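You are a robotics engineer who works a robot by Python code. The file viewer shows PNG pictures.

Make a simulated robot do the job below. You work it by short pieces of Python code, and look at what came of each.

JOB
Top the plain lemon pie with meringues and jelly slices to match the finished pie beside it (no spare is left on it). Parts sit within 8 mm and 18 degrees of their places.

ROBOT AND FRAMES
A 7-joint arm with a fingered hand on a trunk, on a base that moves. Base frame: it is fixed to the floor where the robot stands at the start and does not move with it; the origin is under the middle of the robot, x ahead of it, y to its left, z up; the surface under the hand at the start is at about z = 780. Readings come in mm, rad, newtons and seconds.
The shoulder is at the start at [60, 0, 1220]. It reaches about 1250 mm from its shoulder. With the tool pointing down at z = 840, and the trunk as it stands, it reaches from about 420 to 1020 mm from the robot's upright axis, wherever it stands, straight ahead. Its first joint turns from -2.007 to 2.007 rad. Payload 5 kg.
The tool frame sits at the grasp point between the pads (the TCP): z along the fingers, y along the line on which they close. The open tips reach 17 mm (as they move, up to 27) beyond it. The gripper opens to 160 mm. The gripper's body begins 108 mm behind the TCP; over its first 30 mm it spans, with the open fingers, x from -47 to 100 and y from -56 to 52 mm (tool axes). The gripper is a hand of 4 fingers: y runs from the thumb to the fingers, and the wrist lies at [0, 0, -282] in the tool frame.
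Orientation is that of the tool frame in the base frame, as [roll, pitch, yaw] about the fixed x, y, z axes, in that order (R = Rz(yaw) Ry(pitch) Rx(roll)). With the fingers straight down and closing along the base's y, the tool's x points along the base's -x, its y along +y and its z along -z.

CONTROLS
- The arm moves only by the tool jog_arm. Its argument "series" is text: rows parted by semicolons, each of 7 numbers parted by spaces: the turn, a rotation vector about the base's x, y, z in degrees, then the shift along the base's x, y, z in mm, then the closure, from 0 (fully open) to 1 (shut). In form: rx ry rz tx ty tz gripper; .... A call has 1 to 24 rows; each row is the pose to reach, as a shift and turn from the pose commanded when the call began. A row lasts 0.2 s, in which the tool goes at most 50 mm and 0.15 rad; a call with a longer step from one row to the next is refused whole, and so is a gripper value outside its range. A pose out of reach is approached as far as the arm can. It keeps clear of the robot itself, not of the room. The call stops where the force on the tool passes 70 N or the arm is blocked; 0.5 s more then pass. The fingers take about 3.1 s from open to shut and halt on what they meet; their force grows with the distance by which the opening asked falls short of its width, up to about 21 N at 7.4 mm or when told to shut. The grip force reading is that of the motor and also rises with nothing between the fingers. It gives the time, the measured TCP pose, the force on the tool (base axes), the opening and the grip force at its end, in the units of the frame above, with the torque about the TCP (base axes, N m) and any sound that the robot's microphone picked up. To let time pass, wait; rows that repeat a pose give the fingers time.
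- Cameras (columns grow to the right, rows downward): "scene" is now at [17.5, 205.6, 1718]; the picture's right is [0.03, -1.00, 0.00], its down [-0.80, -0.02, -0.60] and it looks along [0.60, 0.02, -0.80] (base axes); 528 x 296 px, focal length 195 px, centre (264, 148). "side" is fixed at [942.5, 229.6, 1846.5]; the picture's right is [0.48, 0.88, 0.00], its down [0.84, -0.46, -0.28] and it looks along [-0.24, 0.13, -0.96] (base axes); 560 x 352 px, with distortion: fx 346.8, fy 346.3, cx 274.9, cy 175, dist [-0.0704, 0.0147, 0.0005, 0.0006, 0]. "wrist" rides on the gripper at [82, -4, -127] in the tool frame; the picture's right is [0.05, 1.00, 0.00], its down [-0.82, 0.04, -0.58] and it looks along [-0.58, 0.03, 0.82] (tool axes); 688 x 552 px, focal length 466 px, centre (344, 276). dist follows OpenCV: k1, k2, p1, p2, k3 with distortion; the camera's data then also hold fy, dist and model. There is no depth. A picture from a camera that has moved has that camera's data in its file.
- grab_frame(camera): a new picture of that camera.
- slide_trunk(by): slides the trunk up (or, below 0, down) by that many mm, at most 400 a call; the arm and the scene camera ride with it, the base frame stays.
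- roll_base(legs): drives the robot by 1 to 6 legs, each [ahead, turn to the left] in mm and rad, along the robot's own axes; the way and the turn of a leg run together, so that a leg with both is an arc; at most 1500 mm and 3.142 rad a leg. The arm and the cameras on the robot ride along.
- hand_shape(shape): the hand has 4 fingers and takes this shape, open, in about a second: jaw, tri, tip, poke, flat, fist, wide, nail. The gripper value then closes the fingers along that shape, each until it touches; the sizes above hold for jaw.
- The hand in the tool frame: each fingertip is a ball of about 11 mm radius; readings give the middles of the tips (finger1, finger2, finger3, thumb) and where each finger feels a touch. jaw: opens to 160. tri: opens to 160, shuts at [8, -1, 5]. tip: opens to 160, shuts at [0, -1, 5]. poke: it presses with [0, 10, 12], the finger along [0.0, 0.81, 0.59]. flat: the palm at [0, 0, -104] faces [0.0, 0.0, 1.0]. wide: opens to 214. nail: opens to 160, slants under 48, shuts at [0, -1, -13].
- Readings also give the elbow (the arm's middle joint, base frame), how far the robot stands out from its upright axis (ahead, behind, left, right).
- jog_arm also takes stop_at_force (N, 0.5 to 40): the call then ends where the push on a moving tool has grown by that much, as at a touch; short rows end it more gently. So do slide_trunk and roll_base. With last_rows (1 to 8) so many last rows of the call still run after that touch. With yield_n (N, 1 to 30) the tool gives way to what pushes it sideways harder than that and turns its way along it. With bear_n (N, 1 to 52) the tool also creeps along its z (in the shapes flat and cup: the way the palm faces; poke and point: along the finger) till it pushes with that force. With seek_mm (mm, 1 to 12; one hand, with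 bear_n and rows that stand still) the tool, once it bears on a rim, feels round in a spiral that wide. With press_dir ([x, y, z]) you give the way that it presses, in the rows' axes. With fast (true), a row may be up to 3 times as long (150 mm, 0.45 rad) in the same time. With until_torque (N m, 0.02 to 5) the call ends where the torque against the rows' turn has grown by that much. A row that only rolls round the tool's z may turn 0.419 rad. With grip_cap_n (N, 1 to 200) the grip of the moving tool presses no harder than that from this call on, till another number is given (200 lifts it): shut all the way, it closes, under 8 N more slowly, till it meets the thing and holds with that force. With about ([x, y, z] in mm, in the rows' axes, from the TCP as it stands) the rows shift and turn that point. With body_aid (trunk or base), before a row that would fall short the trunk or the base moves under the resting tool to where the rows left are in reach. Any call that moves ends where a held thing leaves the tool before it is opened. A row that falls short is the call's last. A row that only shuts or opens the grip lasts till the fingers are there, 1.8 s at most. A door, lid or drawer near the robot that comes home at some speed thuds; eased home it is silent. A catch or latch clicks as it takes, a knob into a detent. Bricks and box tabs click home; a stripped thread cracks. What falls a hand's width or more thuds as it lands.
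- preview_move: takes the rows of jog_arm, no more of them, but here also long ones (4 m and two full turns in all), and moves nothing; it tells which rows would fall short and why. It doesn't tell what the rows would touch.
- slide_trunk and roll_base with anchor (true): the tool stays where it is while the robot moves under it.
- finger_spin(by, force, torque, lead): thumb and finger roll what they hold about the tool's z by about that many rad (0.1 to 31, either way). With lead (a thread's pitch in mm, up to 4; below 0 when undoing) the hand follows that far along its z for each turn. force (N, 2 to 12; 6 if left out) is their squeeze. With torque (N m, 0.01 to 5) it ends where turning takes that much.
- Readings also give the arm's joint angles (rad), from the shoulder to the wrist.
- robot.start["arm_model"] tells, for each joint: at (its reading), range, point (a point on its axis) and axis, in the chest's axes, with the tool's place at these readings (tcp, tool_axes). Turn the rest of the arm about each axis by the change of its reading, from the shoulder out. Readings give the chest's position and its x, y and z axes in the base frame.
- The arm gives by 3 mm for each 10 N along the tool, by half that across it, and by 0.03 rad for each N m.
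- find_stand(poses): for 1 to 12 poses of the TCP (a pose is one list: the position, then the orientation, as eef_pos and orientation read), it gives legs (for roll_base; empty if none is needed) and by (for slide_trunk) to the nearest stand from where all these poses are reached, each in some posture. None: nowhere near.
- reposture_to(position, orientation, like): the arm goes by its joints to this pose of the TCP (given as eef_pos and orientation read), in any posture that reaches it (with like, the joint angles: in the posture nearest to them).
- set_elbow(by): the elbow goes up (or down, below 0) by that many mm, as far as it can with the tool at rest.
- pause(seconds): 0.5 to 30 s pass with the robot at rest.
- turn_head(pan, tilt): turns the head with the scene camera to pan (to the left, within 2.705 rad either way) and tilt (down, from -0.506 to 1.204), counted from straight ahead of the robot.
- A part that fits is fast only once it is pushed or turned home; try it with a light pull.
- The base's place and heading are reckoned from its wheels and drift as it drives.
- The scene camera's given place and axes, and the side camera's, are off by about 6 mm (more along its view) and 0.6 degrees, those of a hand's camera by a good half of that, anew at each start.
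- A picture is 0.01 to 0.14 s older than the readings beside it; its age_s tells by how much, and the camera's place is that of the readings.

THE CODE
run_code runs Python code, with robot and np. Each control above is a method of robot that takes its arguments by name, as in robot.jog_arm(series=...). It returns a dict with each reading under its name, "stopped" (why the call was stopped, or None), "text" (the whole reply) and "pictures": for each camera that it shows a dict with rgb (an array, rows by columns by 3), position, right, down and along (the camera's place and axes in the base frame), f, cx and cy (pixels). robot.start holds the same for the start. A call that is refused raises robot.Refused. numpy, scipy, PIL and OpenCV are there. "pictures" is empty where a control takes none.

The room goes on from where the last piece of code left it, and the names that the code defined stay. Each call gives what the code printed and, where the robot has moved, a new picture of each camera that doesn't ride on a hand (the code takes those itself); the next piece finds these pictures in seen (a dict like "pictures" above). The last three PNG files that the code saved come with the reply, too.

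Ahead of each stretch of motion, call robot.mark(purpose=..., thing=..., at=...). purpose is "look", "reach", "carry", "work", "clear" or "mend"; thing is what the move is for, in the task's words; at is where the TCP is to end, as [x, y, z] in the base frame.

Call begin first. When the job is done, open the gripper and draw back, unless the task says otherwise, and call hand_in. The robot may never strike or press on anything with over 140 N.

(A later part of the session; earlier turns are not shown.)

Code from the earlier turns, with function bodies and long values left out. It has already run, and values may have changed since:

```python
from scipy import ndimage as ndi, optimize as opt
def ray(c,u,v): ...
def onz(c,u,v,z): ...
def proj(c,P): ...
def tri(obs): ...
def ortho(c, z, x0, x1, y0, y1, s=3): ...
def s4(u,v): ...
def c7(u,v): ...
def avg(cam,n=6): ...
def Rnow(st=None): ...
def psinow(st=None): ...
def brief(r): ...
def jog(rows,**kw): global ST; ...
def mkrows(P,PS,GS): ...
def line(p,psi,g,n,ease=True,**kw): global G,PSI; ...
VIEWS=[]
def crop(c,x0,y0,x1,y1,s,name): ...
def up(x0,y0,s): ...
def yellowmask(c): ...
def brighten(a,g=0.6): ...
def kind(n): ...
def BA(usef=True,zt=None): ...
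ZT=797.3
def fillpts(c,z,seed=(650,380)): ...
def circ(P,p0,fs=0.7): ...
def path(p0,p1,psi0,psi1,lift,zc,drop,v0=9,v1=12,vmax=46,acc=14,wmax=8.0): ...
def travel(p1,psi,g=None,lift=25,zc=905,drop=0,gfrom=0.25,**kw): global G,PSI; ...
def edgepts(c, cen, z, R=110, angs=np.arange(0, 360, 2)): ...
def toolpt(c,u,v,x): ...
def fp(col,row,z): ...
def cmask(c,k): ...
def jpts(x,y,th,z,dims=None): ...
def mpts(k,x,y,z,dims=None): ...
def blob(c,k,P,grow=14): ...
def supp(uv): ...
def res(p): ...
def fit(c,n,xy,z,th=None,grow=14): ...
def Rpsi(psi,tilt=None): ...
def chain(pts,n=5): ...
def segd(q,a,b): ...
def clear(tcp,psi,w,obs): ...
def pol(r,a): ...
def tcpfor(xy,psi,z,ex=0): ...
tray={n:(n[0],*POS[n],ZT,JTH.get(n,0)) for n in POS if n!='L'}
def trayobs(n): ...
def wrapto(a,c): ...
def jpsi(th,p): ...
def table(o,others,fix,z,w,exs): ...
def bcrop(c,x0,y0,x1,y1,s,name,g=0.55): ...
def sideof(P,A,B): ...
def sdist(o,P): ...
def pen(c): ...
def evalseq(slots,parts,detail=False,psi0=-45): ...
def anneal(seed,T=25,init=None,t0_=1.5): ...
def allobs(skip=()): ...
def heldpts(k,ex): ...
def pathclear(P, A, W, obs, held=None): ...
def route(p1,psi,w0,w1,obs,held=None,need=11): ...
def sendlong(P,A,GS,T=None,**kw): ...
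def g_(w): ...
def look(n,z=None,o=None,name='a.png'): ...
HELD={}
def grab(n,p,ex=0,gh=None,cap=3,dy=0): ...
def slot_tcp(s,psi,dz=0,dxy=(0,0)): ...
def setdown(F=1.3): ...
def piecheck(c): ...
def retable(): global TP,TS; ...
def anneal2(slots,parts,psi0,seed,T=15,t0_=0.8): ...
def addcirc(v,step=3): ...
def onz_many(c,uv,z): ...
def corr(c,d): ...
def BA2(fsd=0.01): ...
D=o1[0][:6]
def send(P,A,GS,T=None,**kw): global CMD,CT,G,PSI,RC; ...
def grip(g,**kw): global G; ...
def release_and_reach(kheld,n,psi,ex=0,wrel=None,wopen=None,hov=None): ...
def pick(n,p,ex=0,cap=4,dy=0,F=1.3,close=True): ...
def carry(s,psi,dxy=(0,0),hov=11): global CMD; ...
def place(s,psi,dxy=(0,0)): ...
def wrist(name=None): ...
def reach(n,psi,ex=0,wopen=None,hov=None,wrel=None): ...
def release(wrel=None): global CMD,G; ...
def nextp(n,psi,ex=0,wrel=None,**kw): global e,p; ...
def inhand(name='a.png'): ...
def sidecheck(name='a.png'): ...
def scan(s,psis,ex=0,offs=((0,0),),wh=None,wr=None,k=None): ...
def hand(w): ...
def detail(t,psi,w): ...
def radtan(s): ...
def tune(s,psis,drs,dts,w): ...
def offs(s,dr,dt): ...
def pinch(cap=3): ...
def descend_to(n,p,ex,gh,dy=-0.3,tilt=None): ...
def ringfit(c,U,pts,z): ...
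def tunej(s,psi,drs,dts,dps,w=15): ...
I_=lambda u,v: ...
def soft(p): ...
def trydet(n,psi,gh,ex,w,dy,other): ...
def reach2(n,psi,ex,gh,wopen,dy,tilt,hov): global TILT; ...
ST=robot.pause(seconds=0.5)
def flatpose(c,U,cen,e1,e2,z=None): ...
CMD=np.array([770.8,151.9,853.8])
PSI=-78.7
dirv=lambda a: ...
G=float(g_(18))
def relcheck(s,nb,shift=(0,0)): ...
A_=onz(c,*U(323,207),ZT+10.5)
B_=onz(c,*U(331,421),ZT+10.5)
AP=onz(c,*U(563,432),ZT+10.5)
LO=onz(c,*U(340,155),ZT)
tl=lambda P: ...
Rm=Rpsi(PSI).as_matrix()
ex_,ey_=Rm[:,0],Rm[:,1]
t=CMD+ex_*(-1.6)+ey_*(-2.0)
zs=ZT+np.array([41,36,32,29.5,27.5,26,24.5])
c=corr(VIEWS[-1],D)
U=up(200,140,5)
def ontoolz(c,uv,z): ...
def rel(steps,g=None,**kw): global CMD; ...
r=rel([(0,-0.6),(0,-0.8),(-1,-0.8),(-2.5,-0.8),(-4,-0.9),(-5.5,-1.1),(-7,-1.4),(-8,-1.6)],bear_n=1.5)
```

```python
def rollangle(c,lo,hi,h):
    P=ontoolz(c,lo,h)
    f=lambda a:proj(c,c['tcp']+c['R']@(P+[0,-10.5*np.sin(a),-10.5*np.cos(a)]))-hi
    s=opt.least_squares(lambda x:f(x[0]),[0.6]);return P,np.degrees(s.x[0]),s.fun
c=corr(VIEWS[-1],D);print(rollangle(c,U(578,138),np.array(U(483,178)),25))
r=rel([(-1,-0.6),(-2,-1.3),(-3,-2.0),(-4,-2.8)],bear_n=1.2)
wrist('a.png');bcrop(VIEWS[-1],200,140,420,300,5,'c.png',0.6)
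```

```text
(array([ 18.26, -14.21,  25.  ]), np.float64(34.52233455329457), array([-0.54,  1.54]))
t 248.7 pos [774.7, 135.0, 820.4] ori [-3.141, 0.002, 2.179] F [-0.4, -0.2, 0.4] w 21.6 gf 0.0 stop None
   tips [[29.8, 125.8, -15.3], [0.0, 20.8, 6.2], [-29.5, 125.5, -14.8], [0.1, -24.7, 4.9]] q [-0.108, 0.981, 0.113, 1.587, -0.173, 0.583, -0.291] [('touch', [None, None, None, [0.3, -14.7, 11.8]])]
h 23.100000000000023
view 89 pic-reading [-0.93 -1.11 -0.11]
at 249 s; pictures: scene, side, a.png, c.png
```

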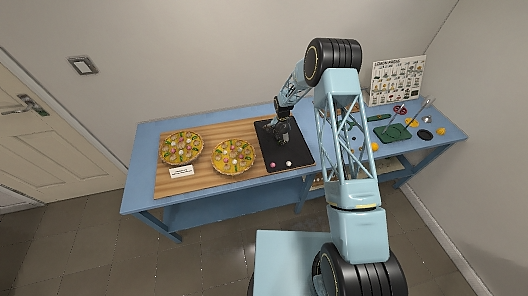

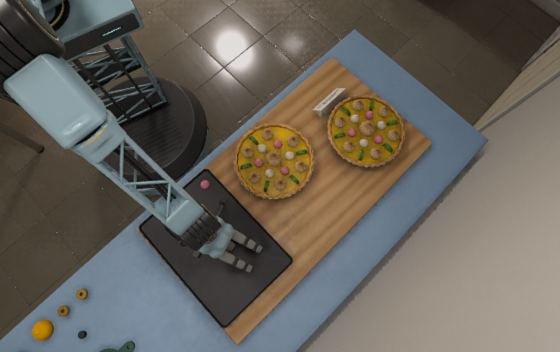

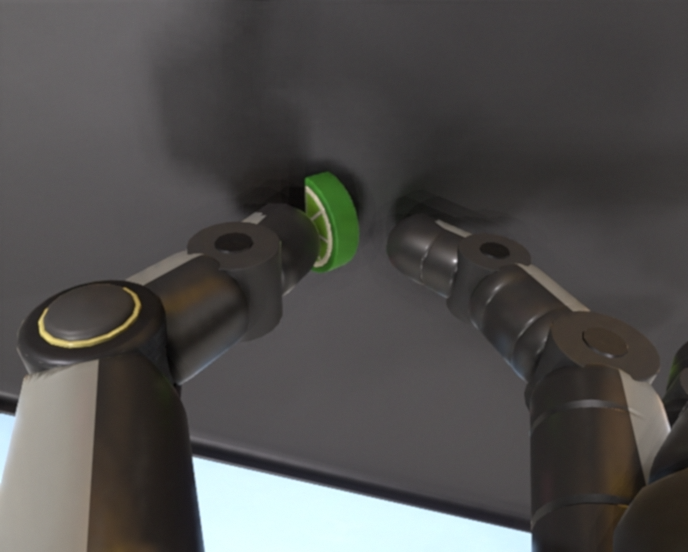

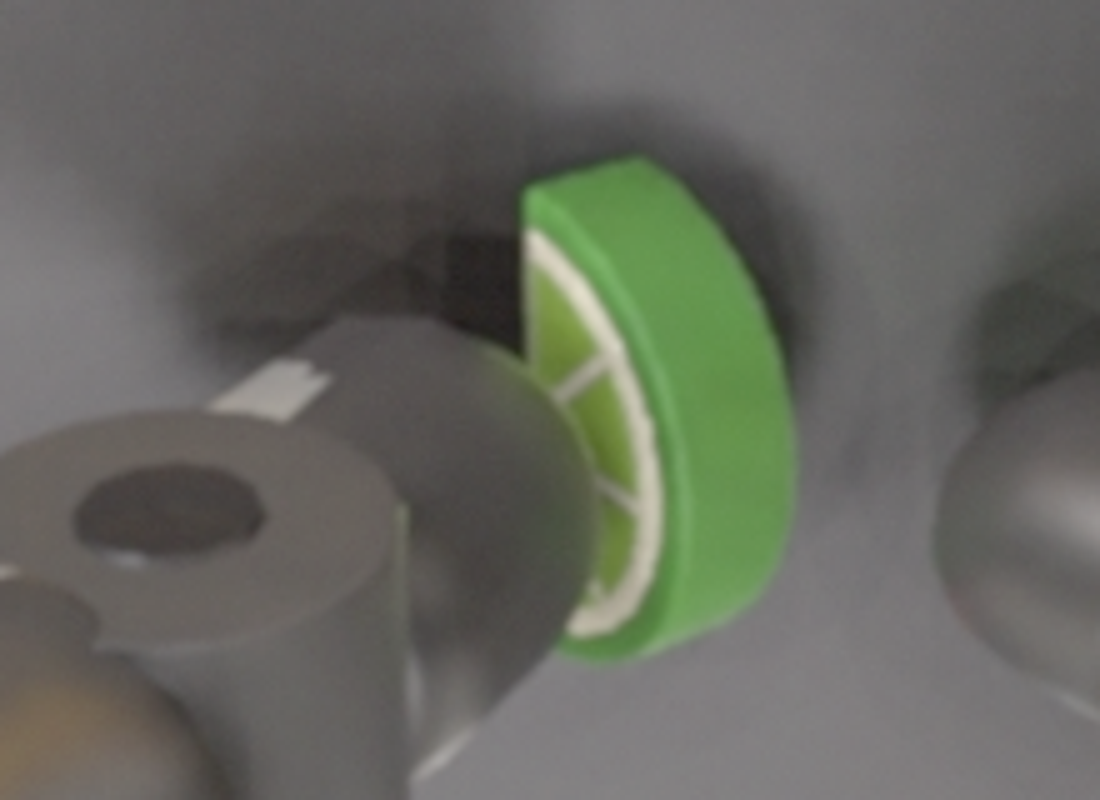

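```python
c=corr(VIEWS[-1],D);print(rollangle(c,U(640,157),np.array(U(523,190)),22.7))
r=rel([(-0.9,-0.8),(-1.8,-1.6),(-2.7,-2.4),(-3.3,-2.8)],bear_n=1.0)
wrist('a.png');bcrop(VIEWS[-1],200,140,420,300,5,'c.png',0.6)
```

```text
(array([18.07, -9.89, 22.7 ]), np.float64(46.51675710725723), array([-0.61,  1.16]))
t 249.7 pos [771.9, 133.4, 817.0] ori [3.14, 0.002, 2.179] F [-0.4, -0.4, 0.4] w 21.3 gf 0.1 stop None
   tips [[29.8, 125.8, -15.3], [0.0, 20.8, 6.2], [-29.5, 125.5, -14.8], [0.1, -24.7, 4.9]] q [-0.106, 0.983, 0.113, 1.592, -0.175, 0.576, -0.291] []
h 19.700000000000045
view 90 pic-reading [-0.2  -0.62 -0.25]
at 250 s; pictures: scene, side, a.png, c.png
```

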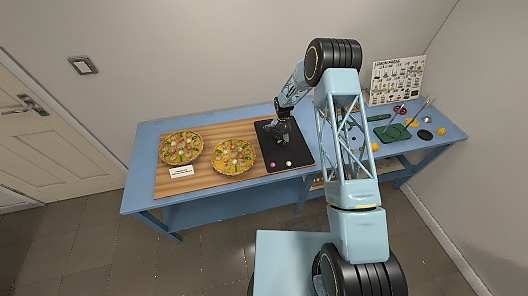

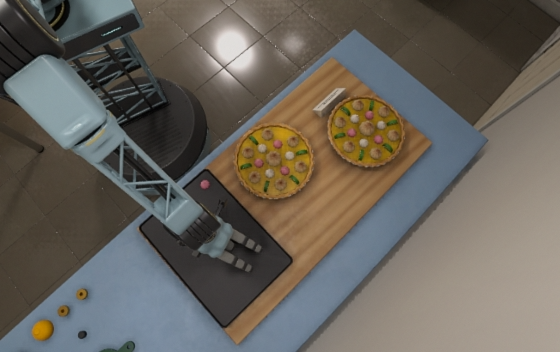

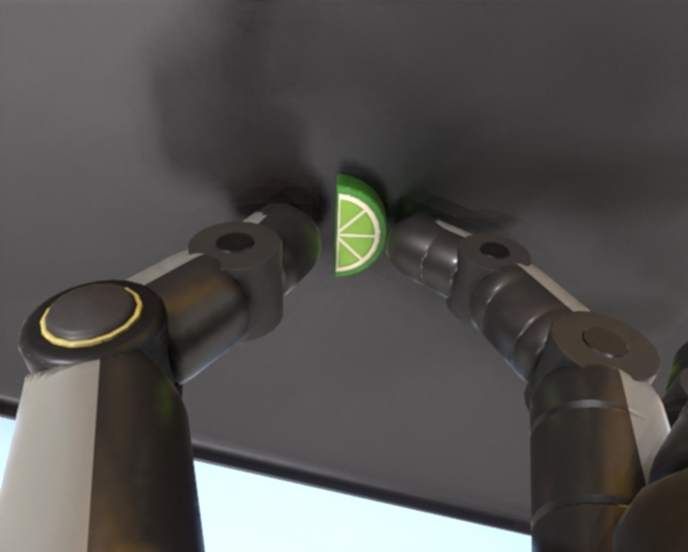

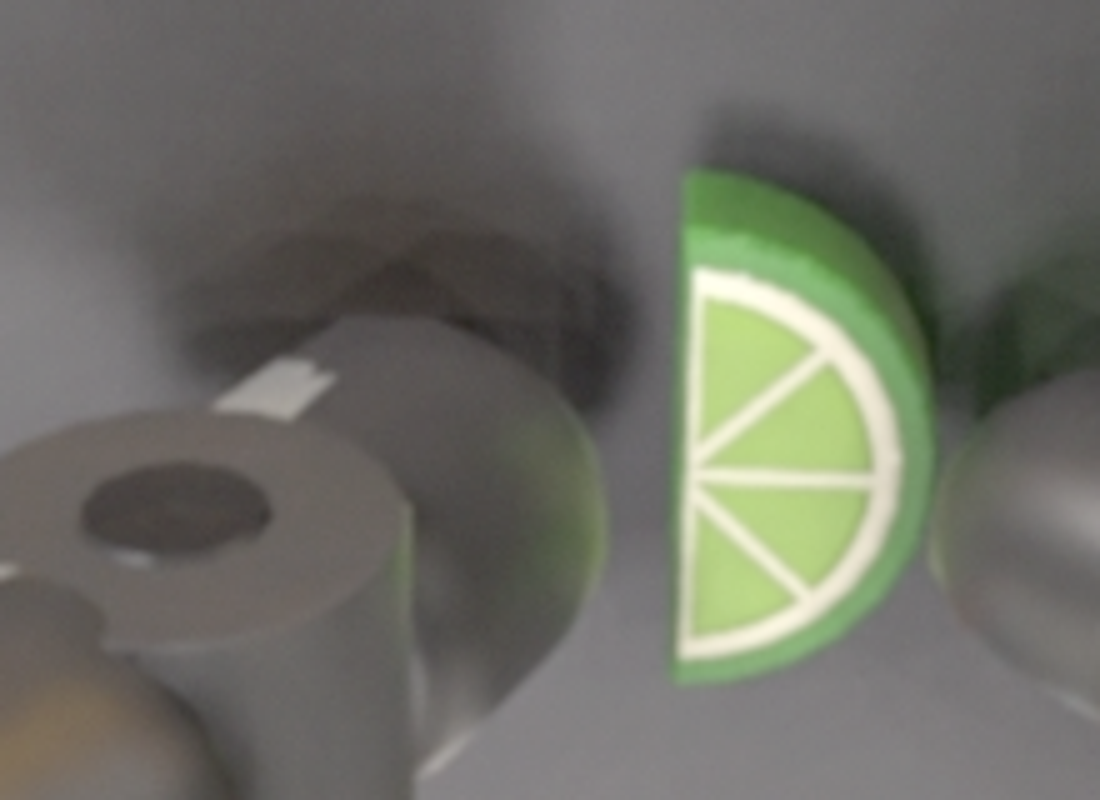

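```python
c=corr(VIEWS[-1],D);hh=19.6
A_=ontoolz(c,U(683,235),hh-10.5);B_=ontoolz(c,U(675,685),hh-10.5);print(A_,B_,ontoolz(c,U(686,170),hh))
pose=(np.array(ST['eef_pos'])+c['tcp_pic'])/2;print(pose,CMD)
CMD=(pose+np.r_[CMD[:2],pose[2]])/2
mid=(A_+B_)/2;C4=(pose+c['R']@mid)[:2];print(C4)
def thumb_tcp(C,d0,w,tilt,psi,z):
    o=Rpsi(psi,tilt).as_matrix()@[0,-(w/2+12.5),4.4];return np.r_[C+d0*dirv(psi+90)-o[:2],z]
w=13.5;g=float(g_(w));t=thumb_tcp(C4,0.7,w,-4,PSI,ZT+36)
send([CMD+[0,0,7],CMD+[0,0,15],(CMD+t)/2+[0,0,9],t,t],[PSI]*5,[G,G,g,g,g],[0,0,-2,-4,-4])
wrist('a.png');bcrop(VIEWS[-1],200,140,420,300,5,'c.png',0.6)
```

```text
[18.79 -6.81  9.1 ] [-16.1   -5.98   9.1 ] [18.63 -6.75 19.6 ]
[771.8  133.09 816.87] [772.07 133.46 817.  ]
[765.79 130.54]
t 251.2 pos [783.2, 143.1, 833.6] ori [-3.071, 0.0, 2.186] F [0.7, 0.3, -0.2] w 14.0 gf 0.2 stop None
   tips [[30.7, 124.3, -14.1], [0.5, 15.6, 6.1], [-30.1, 122.6, -11.5], [-0.3, -19.4, 3.9]] q [-0.138, 0.998, 0.105, 1.501, -0.176, 0.717, -0.281] []
   err [0.85 0.97 0.3 ] rot [-0.03  0.04  0.25]
view 91 pic-reading [-0.38 -0.52  0.11]
at 251 s; pictures: scene, side, a.png, c.png
```

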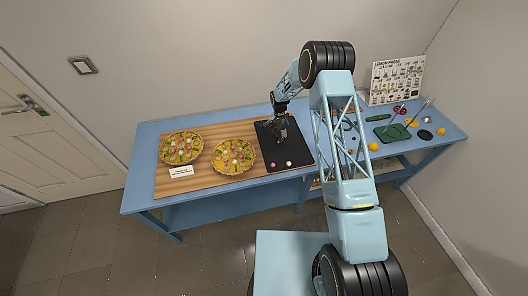

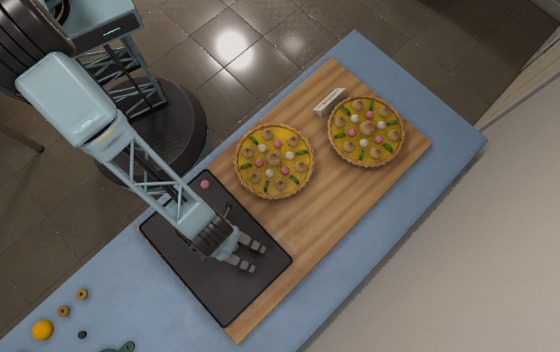

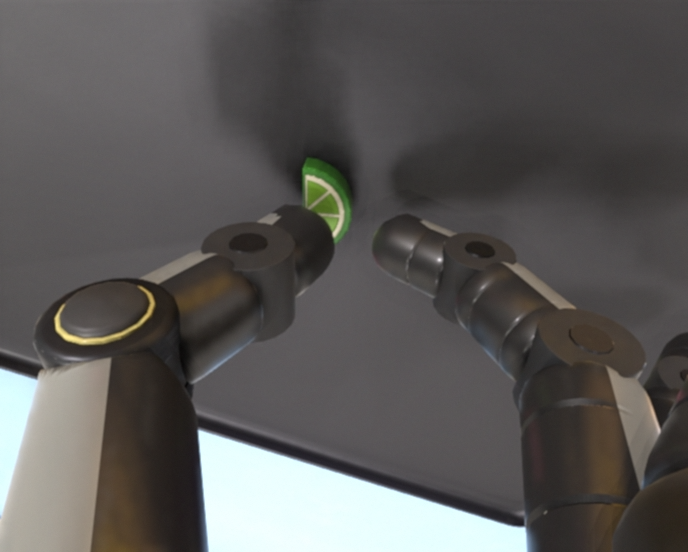

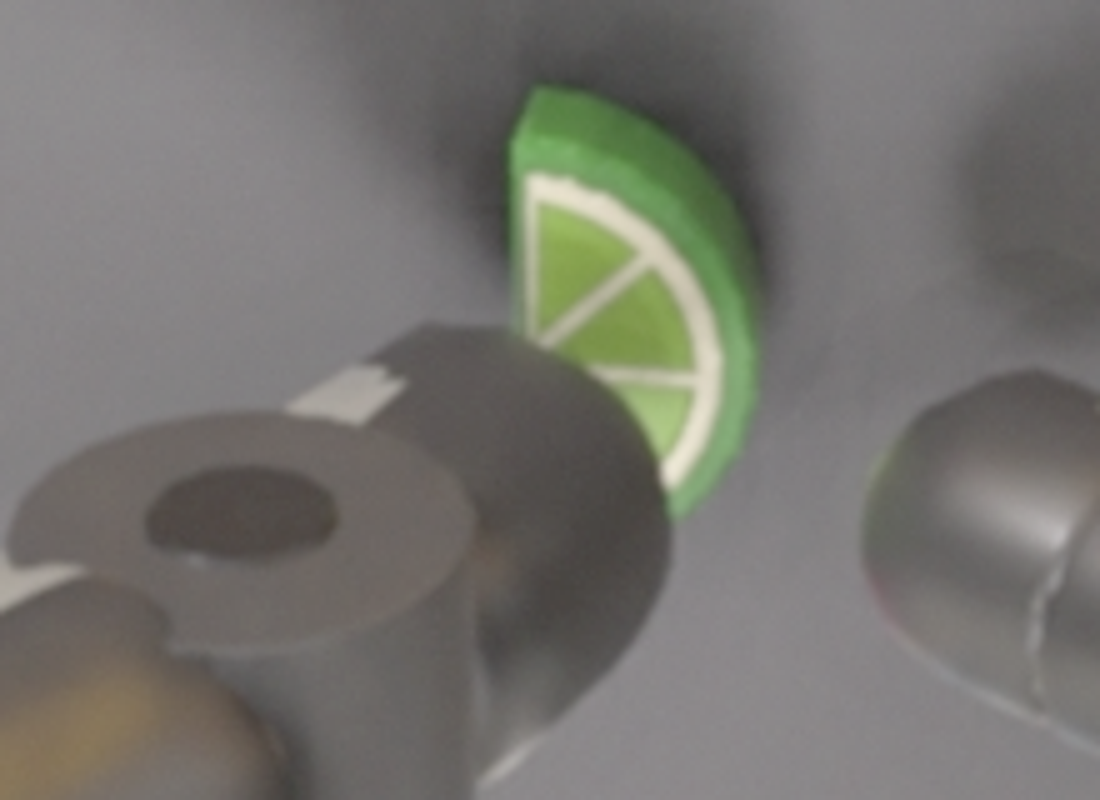

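```python
c=corr(VIEWS[-1],D)
A_=onz(c,*U(511,148),ZT+10.5);B_=onz(c,*U(517,330),ZT+10.5);Cc=onz(c,*U(518,362),ZT+10.5)
th=c['tcp']+c['R']@[0,-19.2,4.4];ey_=np.r_[dirv(PSI+90),0];ex_=np.r_[dirv(PSI+180),0]
d0=(th-Cc)@ey_;dx=(th-Cc)@ex_;print('d0',d0,'dx',dx,np.degrees(np.arctan2(*(B_-A_)[1::-1])))
t=CMD+ey_*(0.7-d0)-ex_*dx
zs=ZT+np.array([33,30,27.5,25.5,24,22.5])
r=send([[t[0],t[1],z] for z in zs],[PSI]*6,[G]*6,stop_at_force=1.2)
print('h',r['eef_pos'][2]-ZT)
wrist();bcrop(VIEWS[-1],200,140,420,300,5,'b.png',0.6)
tc=r.get('touch')
if tc and tc[3] is not None and abs(tc[3][1]+19.2)<3 and tc[3][2]<18:
    r=rel([(0,-0.6),(0,-0.8),(-1,-0.8),(-2.5,-0.8),(-4,-0.9),(-5.5,-1.1),(-7,-1.5),(-8,-1.9),(-9,-2.4)],bear_n=1.5)
    wrist('a.png');bcrop(VIEWS[-1],200,140,420,300,5,'c.png',0.6)
```

```text
d0 0.8951609060487857 dx 0.3197479732536945 -53.206798884009224
t 252.9 pos [782.2, 141.4, 823.0] ori [-3.071, 0.0, 2.186] F [0.2, -0.3, 1.9] w 13.3 gf 0.1 stop stopped in row 6: the force on the tool changed by as much as was asked; the commanded pose now lies on the row's line, as far along as the tool got
   tips [[30.2, 124.4, -15.3], [0.4, 17.1, 6.6], [-29.5, 125.5, -14.8], [-0.3, -19.4, 3.9]] q [-0.138, 1.014, 0.101, 1.494, -0.178, 0.707, -0.281] [('touch', [None, None, None, [-0.1, -18.2, 16.0]])]
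   err [-0.34 -0.55  0.  ] rot [-0.03  0.04  0.25]
h 25.700000000000045
view 92 pic-reading [ 0.25 -0.16 -0.51]
t 255.1 pos [774.0, 136.3, 820.7] ori [-3.071, 0.0, 2.186] F [-0.6, -0.6, -0.1] w 12.7 gf 0.0 stop None
   tips [[30.2, 124.4, -15.3], [0.4, 17.1, 6.6], [-29.5, 125.5, -14.8], [-0.3, -19.4, 3.9]] q [-0.131, 1.005, 0.101, 1.524, -0.18, 0.686, -0.284] []
h 23.40000000000009
view 93 pic-reading [ 0.93 -1.75  0.35]
at 255 s; pictures: scene, side, b.png, a.png, c.png
```

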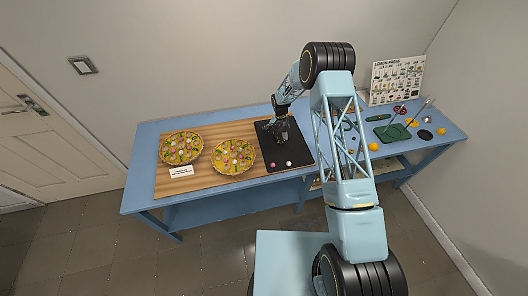

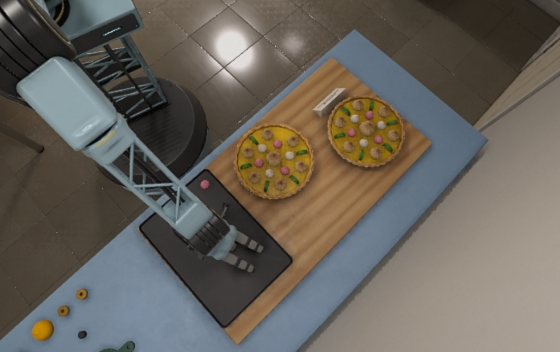

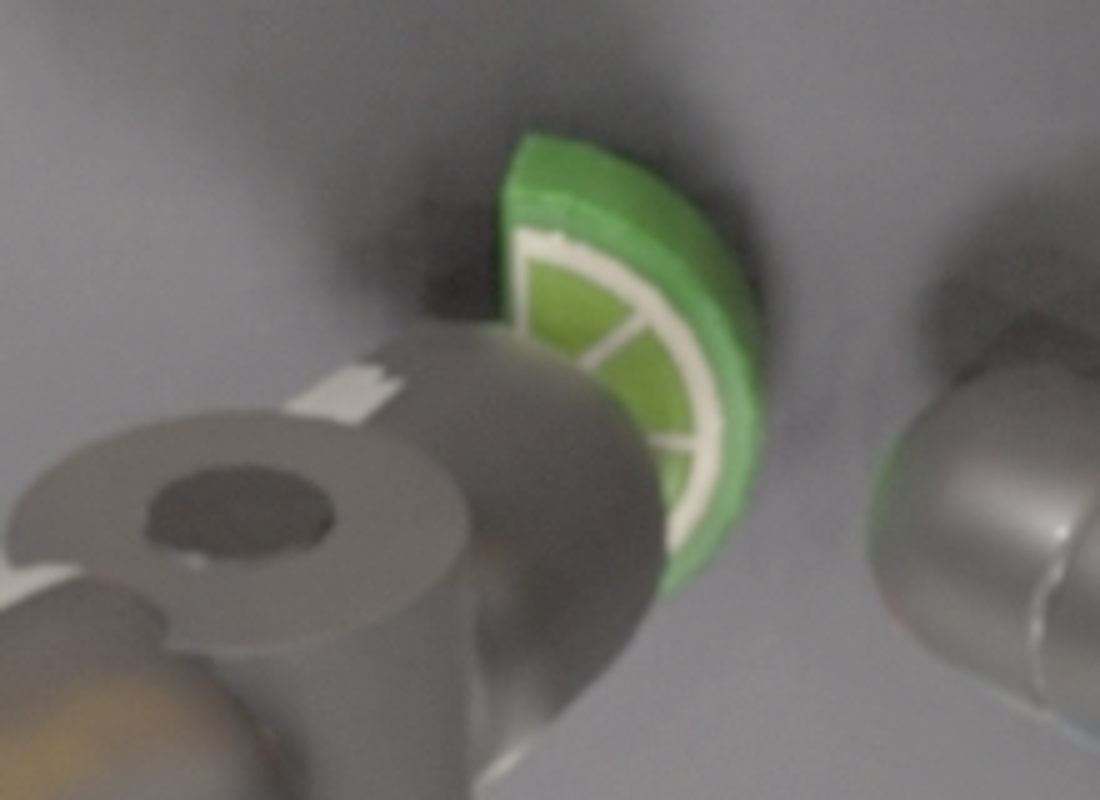

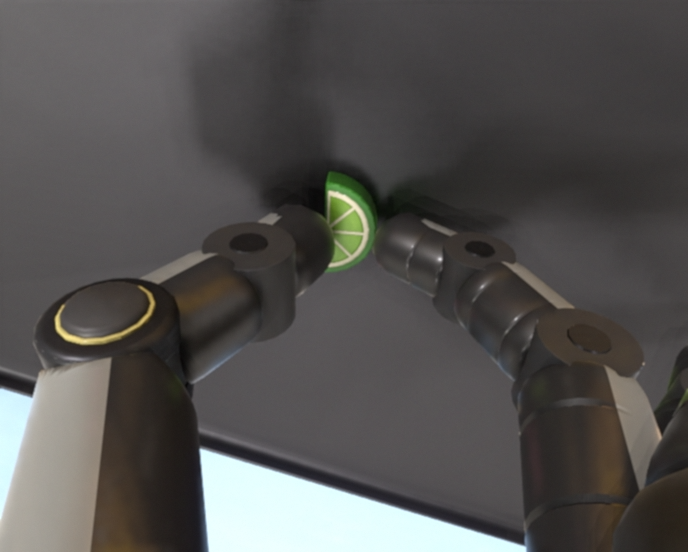

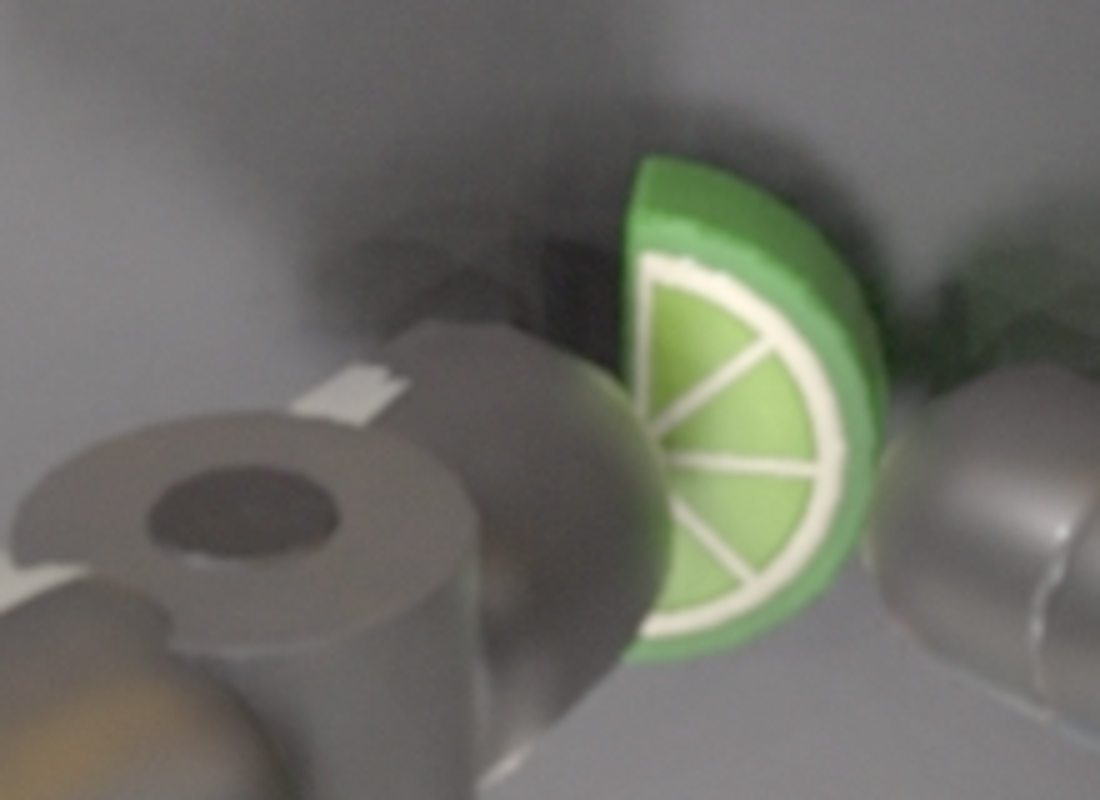

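```python
c=corr(VIEWS[-1],D)
pose=(np.array(ST['eef_pos'])+c['tcp_pic'])/2
A_=onz(c,*U(627,220),ZT+10.5);B_=onz(c,*U(622,660),ZT+10.5);Cc=(A_+B_)/2
th=c['tcp']+c['R']@[0,-19.3,4.4]
d0=(th-Cc)@ey_;dx=(th-Cc)@ex_;print('d0',d0,'dx',dx,np.degrees(np.arctan2(*(B_-A_)[1::-1])),np.linalg.norm(A_-B_),pose,CMD)
CMD[2]=pose[2]
t=CMD+ey_*(1.6-d0)-ex_*dx
send([CMD+[0,0,6],[*(CMD[:2]+t[:2])/2,ZT+33],[*t[:2],ZT+33],[*t[:2],ZT+31]],[PSI]*4,[G]*4)
zs=ZT+np.array([29,27.2,25.5,24,22.5])
r=send([[t[0],t[1],z] for z in zs],[PSI]*5,[G]*5,stop_at_force=1.2)
print('h',r['eef_pos'][2]-ZT)
wrist();bcrop(VIEWS[-1],200,140,420,300,5,'b.png',0.6)
```

```text
d0 -8.446020882824474 dx -0.15626762323369067 -53.928412262479135 34.841689549962624 [774.46 135.42 820.88] [775.1  136.68 820.7 ]
t 256.2 pos [781.8, 142.8, 829.0] ori [-3.071, 0.0, 2.179] F [0.2, -0.5, 1.2] w 12.7 gf 0.1 stop None
   tips [[30.2, 124.4, -15.3], [0.4, 17.1, 6.6], [-29.5, 125.5, -14.8], [-0.3, -19.4, 3.9]] q [-0.138, 1.005, 0.101, 1.497, -0.175, 0.714, -0.276] []
   err [-1.44  0.23  0.7 ] rot [-0.03  0.04 -0.15]
t 257.7 pos [782.9, 141.2, 822.3] ori [-3.071, 0.0, 2.179] F [0.4, 0.5, 1.8] w 12.3 gf 0.1 stop stopped in row 5: the force on the tool changed by as much as was asked; the commanded pose now lies on the row's line, as far along as the tool got
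   tips [[30.2, 124.4, -15.3], [0.4, 17.1, 6.6], [-29.5, 125.5, -14.8], [-0.3, -19.4, 3.9]] q [-0.138, 1.014, 0.099, 1.492, -0.176, 0.709, -0.276] [('touch', [None, None, None, [0.1, -18.2, 15.6]])]
   err [-0.34 -1.37  0.  ] rot [-0.03  0.04 -0.15]
h 25.0
view 94 pic-reading [0.23 0.38 0.92]
at 258 s; pictures: scene, side, b.png
```

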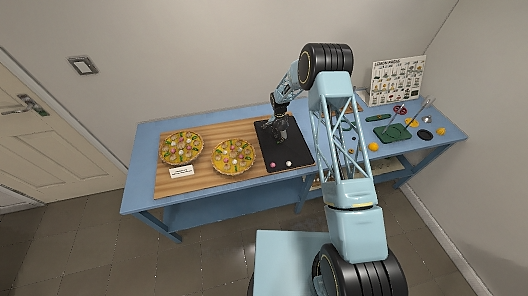

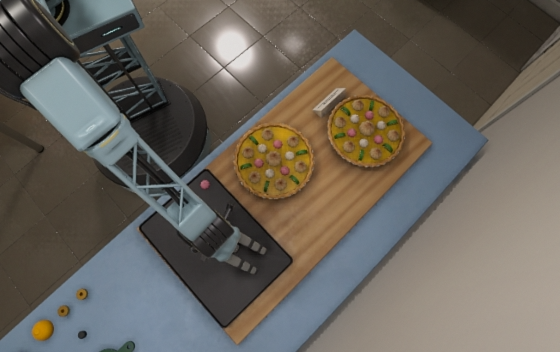

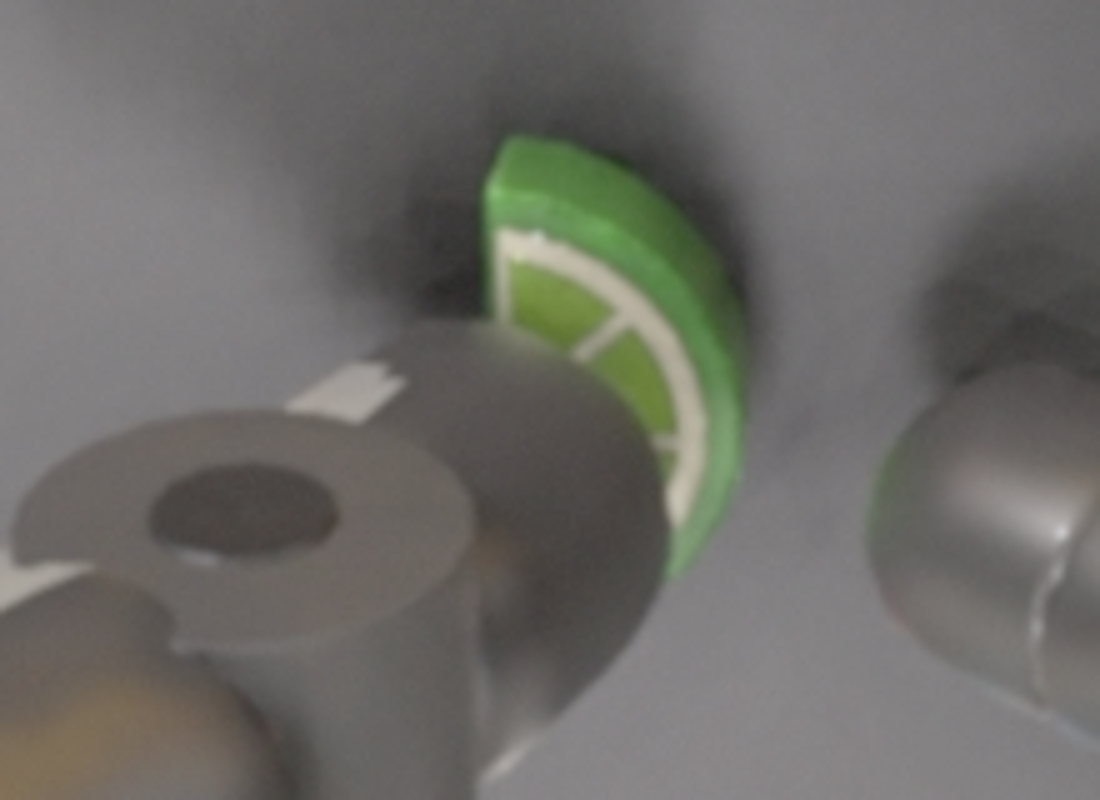

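```python
ys=[0,-0.8,-2,-3.3,-4.6,-5.9,-7.2,-8.4,-9.6,-10.8,-12,-13.2,-14.4,-15.6,-16.8,-18,-19.5,-21,-22.5,-24,-25.5]
steps=[(y,max(np.sqrt(23**2-min(abs(y+1.0),20)**2)-23,-5.0)-0.5) for y in ys]
print(np.array(steps).T)
r=rel(steps,bear_n=2.5)
print(r['text'])
wrist('a.png');bcrop(VIEWS[-1],230,140,450,300,5,'c.png',0.6)
```

```text
[[  0.    -0.8   -2.    -3.3   -4.6   -5.9   -7.2   -8.4   -9.6  -10.8  -12.   -13.2  -14.4  -15.6  -16.8  -18.   -19.5  -21.   -22.5  -24.   -25.5 ]
 [ -0.52  -0.5   -0.52  -0.62  -0.78  -1.03  -1.35  -1.72  -2.17  -2.69  -3.3   -4.    -4.81  -5.5   -5.5   -5.5   -5.5   -5.5   -5.5   -5.5   -5.5 ]]
t 262.1 pos [763.6, 127.5, 817.6] ori [-3.075, 0.001, 2.177] F [-0.1, 0.4, 3.5] w 14.0 gf 0.1 stop None
   tips [[30.2, 124.4, -15.3], [0.4, 17.1, 6.6], [-29.5, 125.5, -14.8], [-0.3, -19.4, 3.9]] q [-0.124, 0.991, 0.096, 1.567, -0.18, 0.653, -0.281] [('touch', [None, [0.5, 15.0, 17.8], None, None])]
h 20.300000000000068
time: 262.1
eef_pos: [763.6, 127.5, 817.6]
orientation: [-3.075, 0.001, 2.177]
ft_force: [-0.1, 0.4, 3.5]
ft_torque: [0.03, -0.01, -0.01]
width: 14.0
grasp_force: 0.1
shape: tip
fingertips: [[30.2, 124.4, -15.3], [0.4, 17.1, 6.6], [-29.5, 125.5, -14.8], [-0.3, -19.4, 3.9]]
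touch: [-, [0.5, 15.0, 17.8], -, -]
joint angles: [-0.124, 0.991, 0.096, 1.567, -0.18, 0.653, -0.281]
elbow: [498.0, 61.7, 1457.1]
joints allow a turn about the tool's z of: [4.189, -3.316]
trunk travel left (down, up): [-576.0, 414.0]
robot x, y, heading: [1.6, -1.6, -0.004]
stands out: [901.0, 310.0, 350.0, 350.0]
chest position: [-0.6, 0.8, 1220.9]
chest axes: [[1.0, 0.0, 0.0], [0.0, 1.0, -0.0001], [0.0, 0.0001, 1.0]]
head pan, tilt: [0.028, 0.929]
view 95 pic-reading [-1.19 -0.01 -0.59]
at 262 s; pictures: scene, side, a.png, c.png
```

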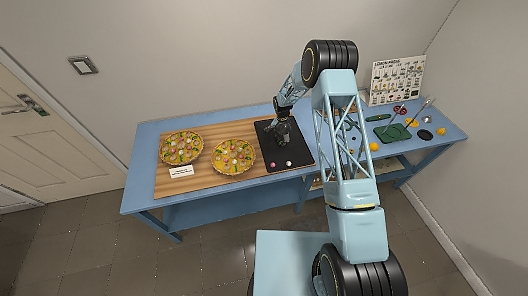

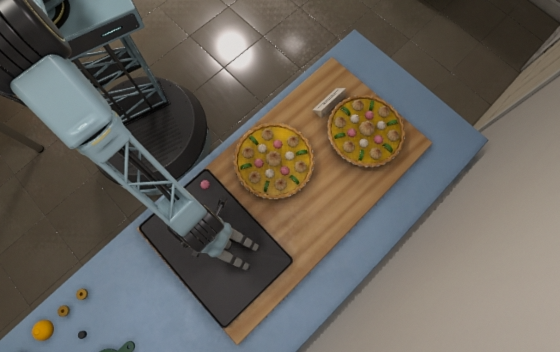

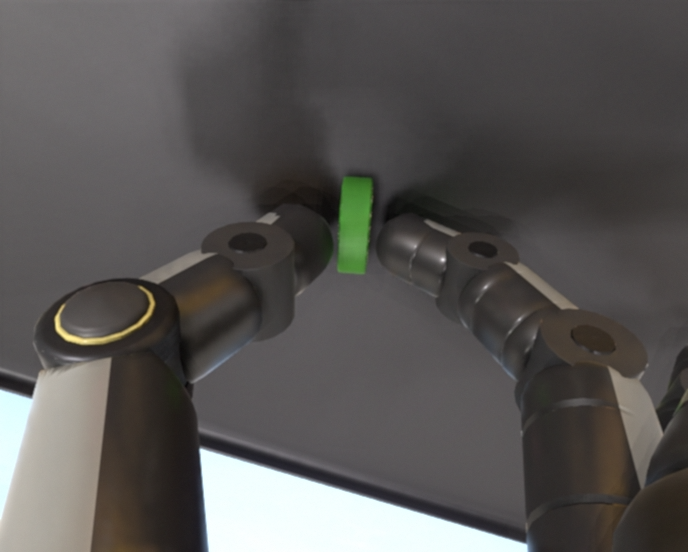

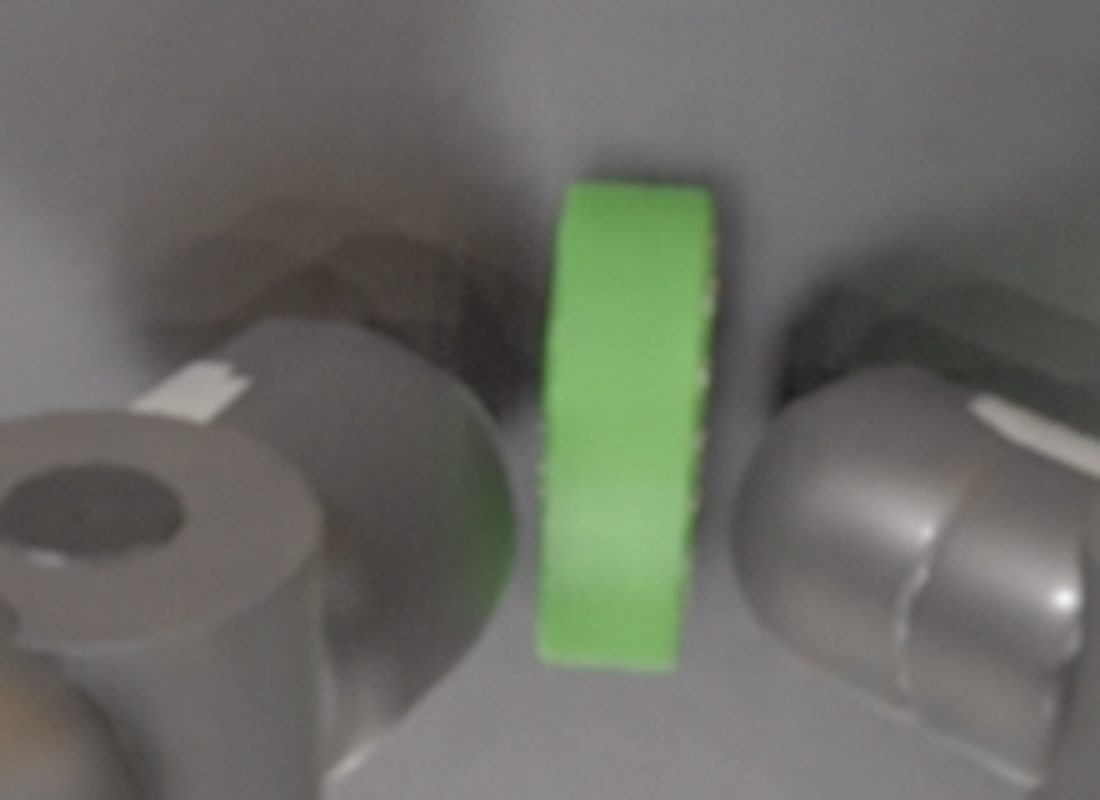

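```python
c=wrist('b.png')
print(ST['eef_pos'],ST['fingertips'],ST['width'],ST.get('force'))
```

```text
view 96 pic-reading [-1.19 -0.01 -0.59]
[763.6, 127.5, 817.6] [[30.2, 124.4, -15.3], [0.4, 17.1, 6.6], [-29.5, 125.5, -14.8], [-0.3, -19.4, 3.9]] 14.0 None
at 262 s; pictures: b.png
```

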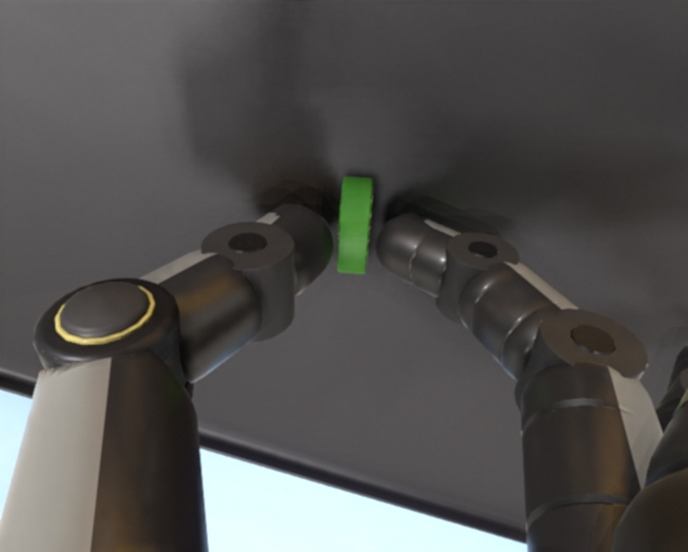

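```python
tray['J4']=('J',762.5,127.0,ZT,-56.)
p,e=look('J4')
c=VIEWS[-1]
R=c['R'];print('R',np.round(R,3),'tcp',c['tcp'],c['tcp_pic'])
print('slice in tool', R.T@(np.r_[p[:2],ZT+10]-c['tcp']))
print(ST['text'])
for ex in (-7,-5.5,-4,-2,0):
    HELD.clear();HELD.update(n='J4',ex=ex,gh=20.6,off=np.zeros(2),dth=0)
    print('ex',ex)
    for dr in (0,1,2,3):
        rad,tan=radtan('j2')
        print('  ',dr,detail(slot_tcp('j2',-43.8,0,dr*rad),-43.8,6),detail(slot_tcp('j2',-43.8,0,dr*rad),-43.8,15))
```

```text
view 97 pic-reading [-1.19 -0.01 -0.59]
fit J4 [762.96 126.7  -54.84] rms 0.8 shift [ 0.46 -0.3 ]
R [[-0.57  0.82 -0.06]
 [ 0.82  0.57 -0.04]
 [-0.   -0.07 -1.  ]] tcp [763.6 127.5 817.6] [762.41 127.49 817.01]
slice in tool [-0.29 -0.28 10.34]
time: 262.1
eef_pos: [763.6, 127.5, 817.6]
orientation: [-3.075, 0.001, 2.177]
ft_force: [-0.1, 0.4, 3.5]
ft_torque: [0.03, -0.01, -0.01]
width: 14.0
grasp_force: 0.1
shape: tip
fingertips: [[30.2, 124.4, -15.3], [0.4, 17.1, 6.6], [-29.5, 125.5, -14.8], [-0.3, -19.4, 3.9]]
touch: [-, [0.5, 15.0, 17.8], -, -]
joint angles: [-0.124, 0.991, 0.096, 1.567, -0.18, 0.653, -0.281]
elbow: [498.0, 61.7, 1457.1]
joints allow a turn about the tool's z of: [4.189, -3.316]
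trunk travel left (down, up): [-576.0, 414.0]
robot x, y, heading: [1.6, -1.6, -0.004]
stands out: [901.0, 310.0, 350.0, 350.0]
chest position: [-0.6, 0.8, 1220.9]
chest axes: [[1.0, 0.0, 0.0], [0.0, 1.0, -0.0001], [0.0, 0.0001, 1.0]]
head pan, tilt: [0.028, 0.929]
ex -7
   0 [(3.4, 'm1', 'F'), (4.3, 'rim', 'T'), (4.4, 'm2', 'T')] [(1.0, 'm1', 'F'), (1.2, 'm2', 'T'), (3.6, 'rim', 'T')]
   1 [(3.4, 'rim', 'T'), (4.0, 'm1', 'F'), (5.1, 'm2', 'T')] [(1.7, 'm1', 'F'), (1.9, 'm2', 'T'), (2.7, 'rim', 'T')]
   2 [(2.5, 'rim', 'T'), (4.7, 'm1', 'F'), (5.8, 'm2', 'T')] [(1.9, 'rim', 'T'), (2.4, 'm1', 'F'), (2.6, 'm2', 'T')]
   3 [(1.7, 'rim', 'T'), (5.4, 'm1', 'F'), (6.4, 'm2', 'T')] [(1.1, 'rim', 'T'), (3.1, 'm1', 'F'), (3.4, 'm2', 'T')]
ex -5.5
   0 [(2.4, 'm1', 'F'), (3.5, 'm2', 'T'), (5.6, 'rim', 'T')] [(-0.0, 'm1', 'F'), (0.2, 'm2', 'T'), (4.9, 'rim', 'T')]
   1 [(3.1, 'm1', 'F'), (4.1, 'm2', 'T'), (4.7, 'rim', 'T')] [(0.6, 'm1', 'F'), (0.8, 'm2', 'T'), (4.0, 'rim', 'T')]
   2 [(3.7, 'm1', 'F'), (3.8, 'rim', 'T'), (4.8, 'm2', 'T')] [(1.3, 'm1', 'F'), (1.5, 'm2', 'T'), (3.2, 'rim', 'T')]
   3 [(3.0, 'rim', 'T'), (4.4, 'm1', 'F'), (5.4, 'm2', 'T')] [(2.0, 'm1', 'F'), (2.3, 'm2', 'T'), (2.3, 'rim', 'T')]
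ex -4
   0 [(1.5, 'm1', 'F'), (2.6, 'm2', 'T'), (6.0, 'rim', 'I')] [(-1.0, 'm1', 'F'), (-0.8, 'm2', 'T'), (6.0, 'rim', 'I')]
   1 [(2.1, 'm1', 'F'), (3.2, 'm2', 'T'), (6.1, 'rim', 'T')] [(-0.4, 'm1', 'F'), (-0.2, 'm2', 'T'), (5.4, 'rim', 'T')]
   2 [(2.7, 'm1', 'F'), (3.8, 'm2', 'T'), (5.2, 'rim', 'T')] [(0.3, 'm1', 'F'), (0.5, 'm2', 'T'), (4.5, 'rim', 'T')]
   3 [(3.4, 'm1', 'F'), (4.3, 'rim', 'T'), (4.4, 'm2', 'T')] [(1.0, 'm1', 'F'), (1.2, 'm2', 'T'), (3.6, 'rim', 'T')]
ex -2
   0 [(0.2, 'm1', 'F'), (1.5, 'm2', 'T'), (5.7, 'rim', 'I')] [(-2.2, 'm1', 'F'), (-2.1, 'm2', 'T'), (5.7, 'rim', 'I')]
   1 [(0.9, 'm1', 'F'), (2.0, 'm2', 'T'), (5.9, 'rim', 'I')] [(-1.6, 'm1', 'F'), (-1.5, 'm2', 'T'), (5.9, 'rim', 'I')]
   2 [(1.5, 'm1', 'F'), (2.6, 'm2', 'T'), (6.0, 'rim', 'I')] [(-1.0, 'm1', 'F'), (-0.8, 'm2', 'T'), (6.0, 'rim', 'I')]
   3 [(2.1, 'm1', 'F'), (3.2, 'm2', 'T'), (6.1, 'rim', 'T')] [(-0.4, 'm1', 'F'), (-0.2, 'm2', 'T'), (5.4, 'rim', 'T')]
ex 0
   0 [(-1.0, 'm1', 'F'), (0.4, 'm2', 'T'), (5.5, 'rim', 'I')] [(-3.5, 'm1', 'F'), (-3.2, 'm2', 'T'), (5.5, 'rim', 'I')]
   1 [(-0.4, 'm1', 'F'), (0.9, 'm2', 'T'), (5.6, 'rim', 'I')] [(-2.9, 'm1', 'F'), (-2.7, 'm2', 'T'), (5.6, 'rim', 'I')]
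   2 [(0.2, 'm1', 'F'), (1.5, 'm2', 'T'), (5.7, 'rim', 'I')] [(-2.2, 'm1', 'F'), (-2.1, 'm2', 'T'), (5.7, 'rim', 'I')]
   3 [(0.9, 'm1', 'F'), (2.0, 'm2', 'T'), (5.9, 'rim', 'I')] [(-1.6, 'm1', 'F'), (-1.5, 'm2', 'T'), (5.9, 'rim', 'I')]
at 262 s; pictures: a.png
```

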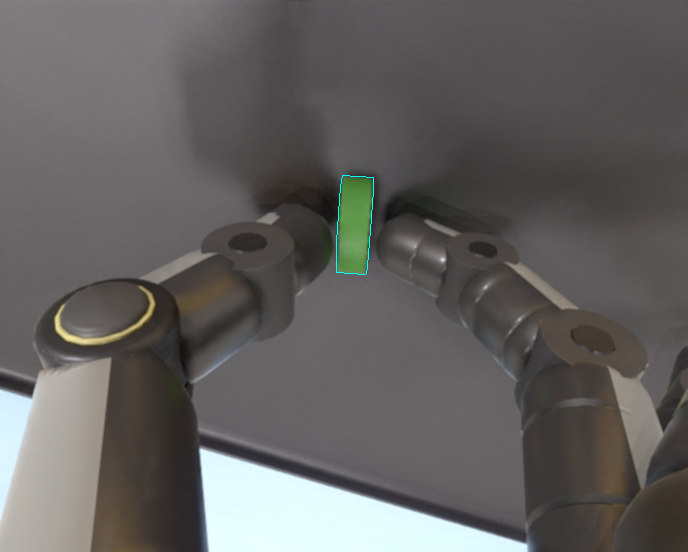

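```python
tray['J4']=('J',p[0],p[1],ZT,p[2])
t=CMD+5.2*ex_-0.1*ey_; t[2]=818.1
print(ex_,ey_,t)
robot.mark(purpose='mend',thing='jelly slice',at=list(map(float,t)))
c0=CMD.copy()
P=[c0+[0,0,0.8],c0+(t-c0)*0.5+[0,0,0.6],t]
r=send(P,[-55]*3,[float(g_(18))]*3,T=[-2.5,-1,0])
p,e=look('J4')
c=VIEWS[-1];R=c['R']
print('slice in tool', R.T@(np.r_[p[:2],ZT+15]-c['tcp']), c['tcp'],c['tcp_pic'],CMD)
print(ST['text'])
```

```text
[-0.57  0.82  0.  ] [0.82 0.57 0.  ] [759.22 131.87 818.1 ]
t 263.1 pos [759.3, 132.1, 818.3] ori [3.138, -0.005, 2.179] F [0.4, -0.6, 0.0] w 18.7 gf 0.1 stop None
   tips [[30.2, 124.4, -15.3], [-0.4, 19.9, 6.0], [-29.5, 125.5, -14.8], [-0.8, -21.6, 3.9]] q [-0.103, 0.965, 0.115, 1.632, -0.173, 0.555, -0.291] []
   err [0.08 0.23 0.2 ] rot [ 0.35 -0.   -0.15]
view 98 pic-reading [ 0.28  0.85 -0.02]
fit J4 [762.44 126.47 -54.87] rms 0.6 shift [-0.53 -0.24]
slice in tool [-6.44 -0.66  5.98] [759.3 132.1 818.3] [759.58 132.95 818.28] [759.24 131.92 818.16]
time: 263.1
eef_pos: [759.3, 132.1, 818.3]
orientation: [3.138, -0.005, 2.179]
ft_force: [0.4, -0.6, 0.0]
ft_torque: [0.01, 0.0, 0.02]
width: 18.7
grasp_force: 0.1
shape: tip
fingertips: [[30.2, 124.4, -15.3], [-0.4, 19.9, 6.0], [-29.5, 125.5, -14.8], [-0.8, -21.6, 3.9]]
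joint angles: [-0.103, 0.965, 0.115, 1.632, -0.173, 0.555, -0.291]
elbow: [491.1, 50.3, 1468.4]
joints allow a turn about the tool's z of: [4.189, -3.316]
trunk travel left (down, up): [-576.0, 414.0]
robot x, y, heading: [1.6, -1.6, -0.004]
stands out: [897.0, 310.0, 350.0, 350.0]
chest position: [-0.4, 1.0, 1220.9]
chest axes: [[1.0, 0.0, -0.0002], [0.0, 1.0, -0.0003], [0.0002, 0.0003, 1.0]]
head pan, tilt: [0.028, 0.929]
at 263 s; pictures: scene, side, a.png
```

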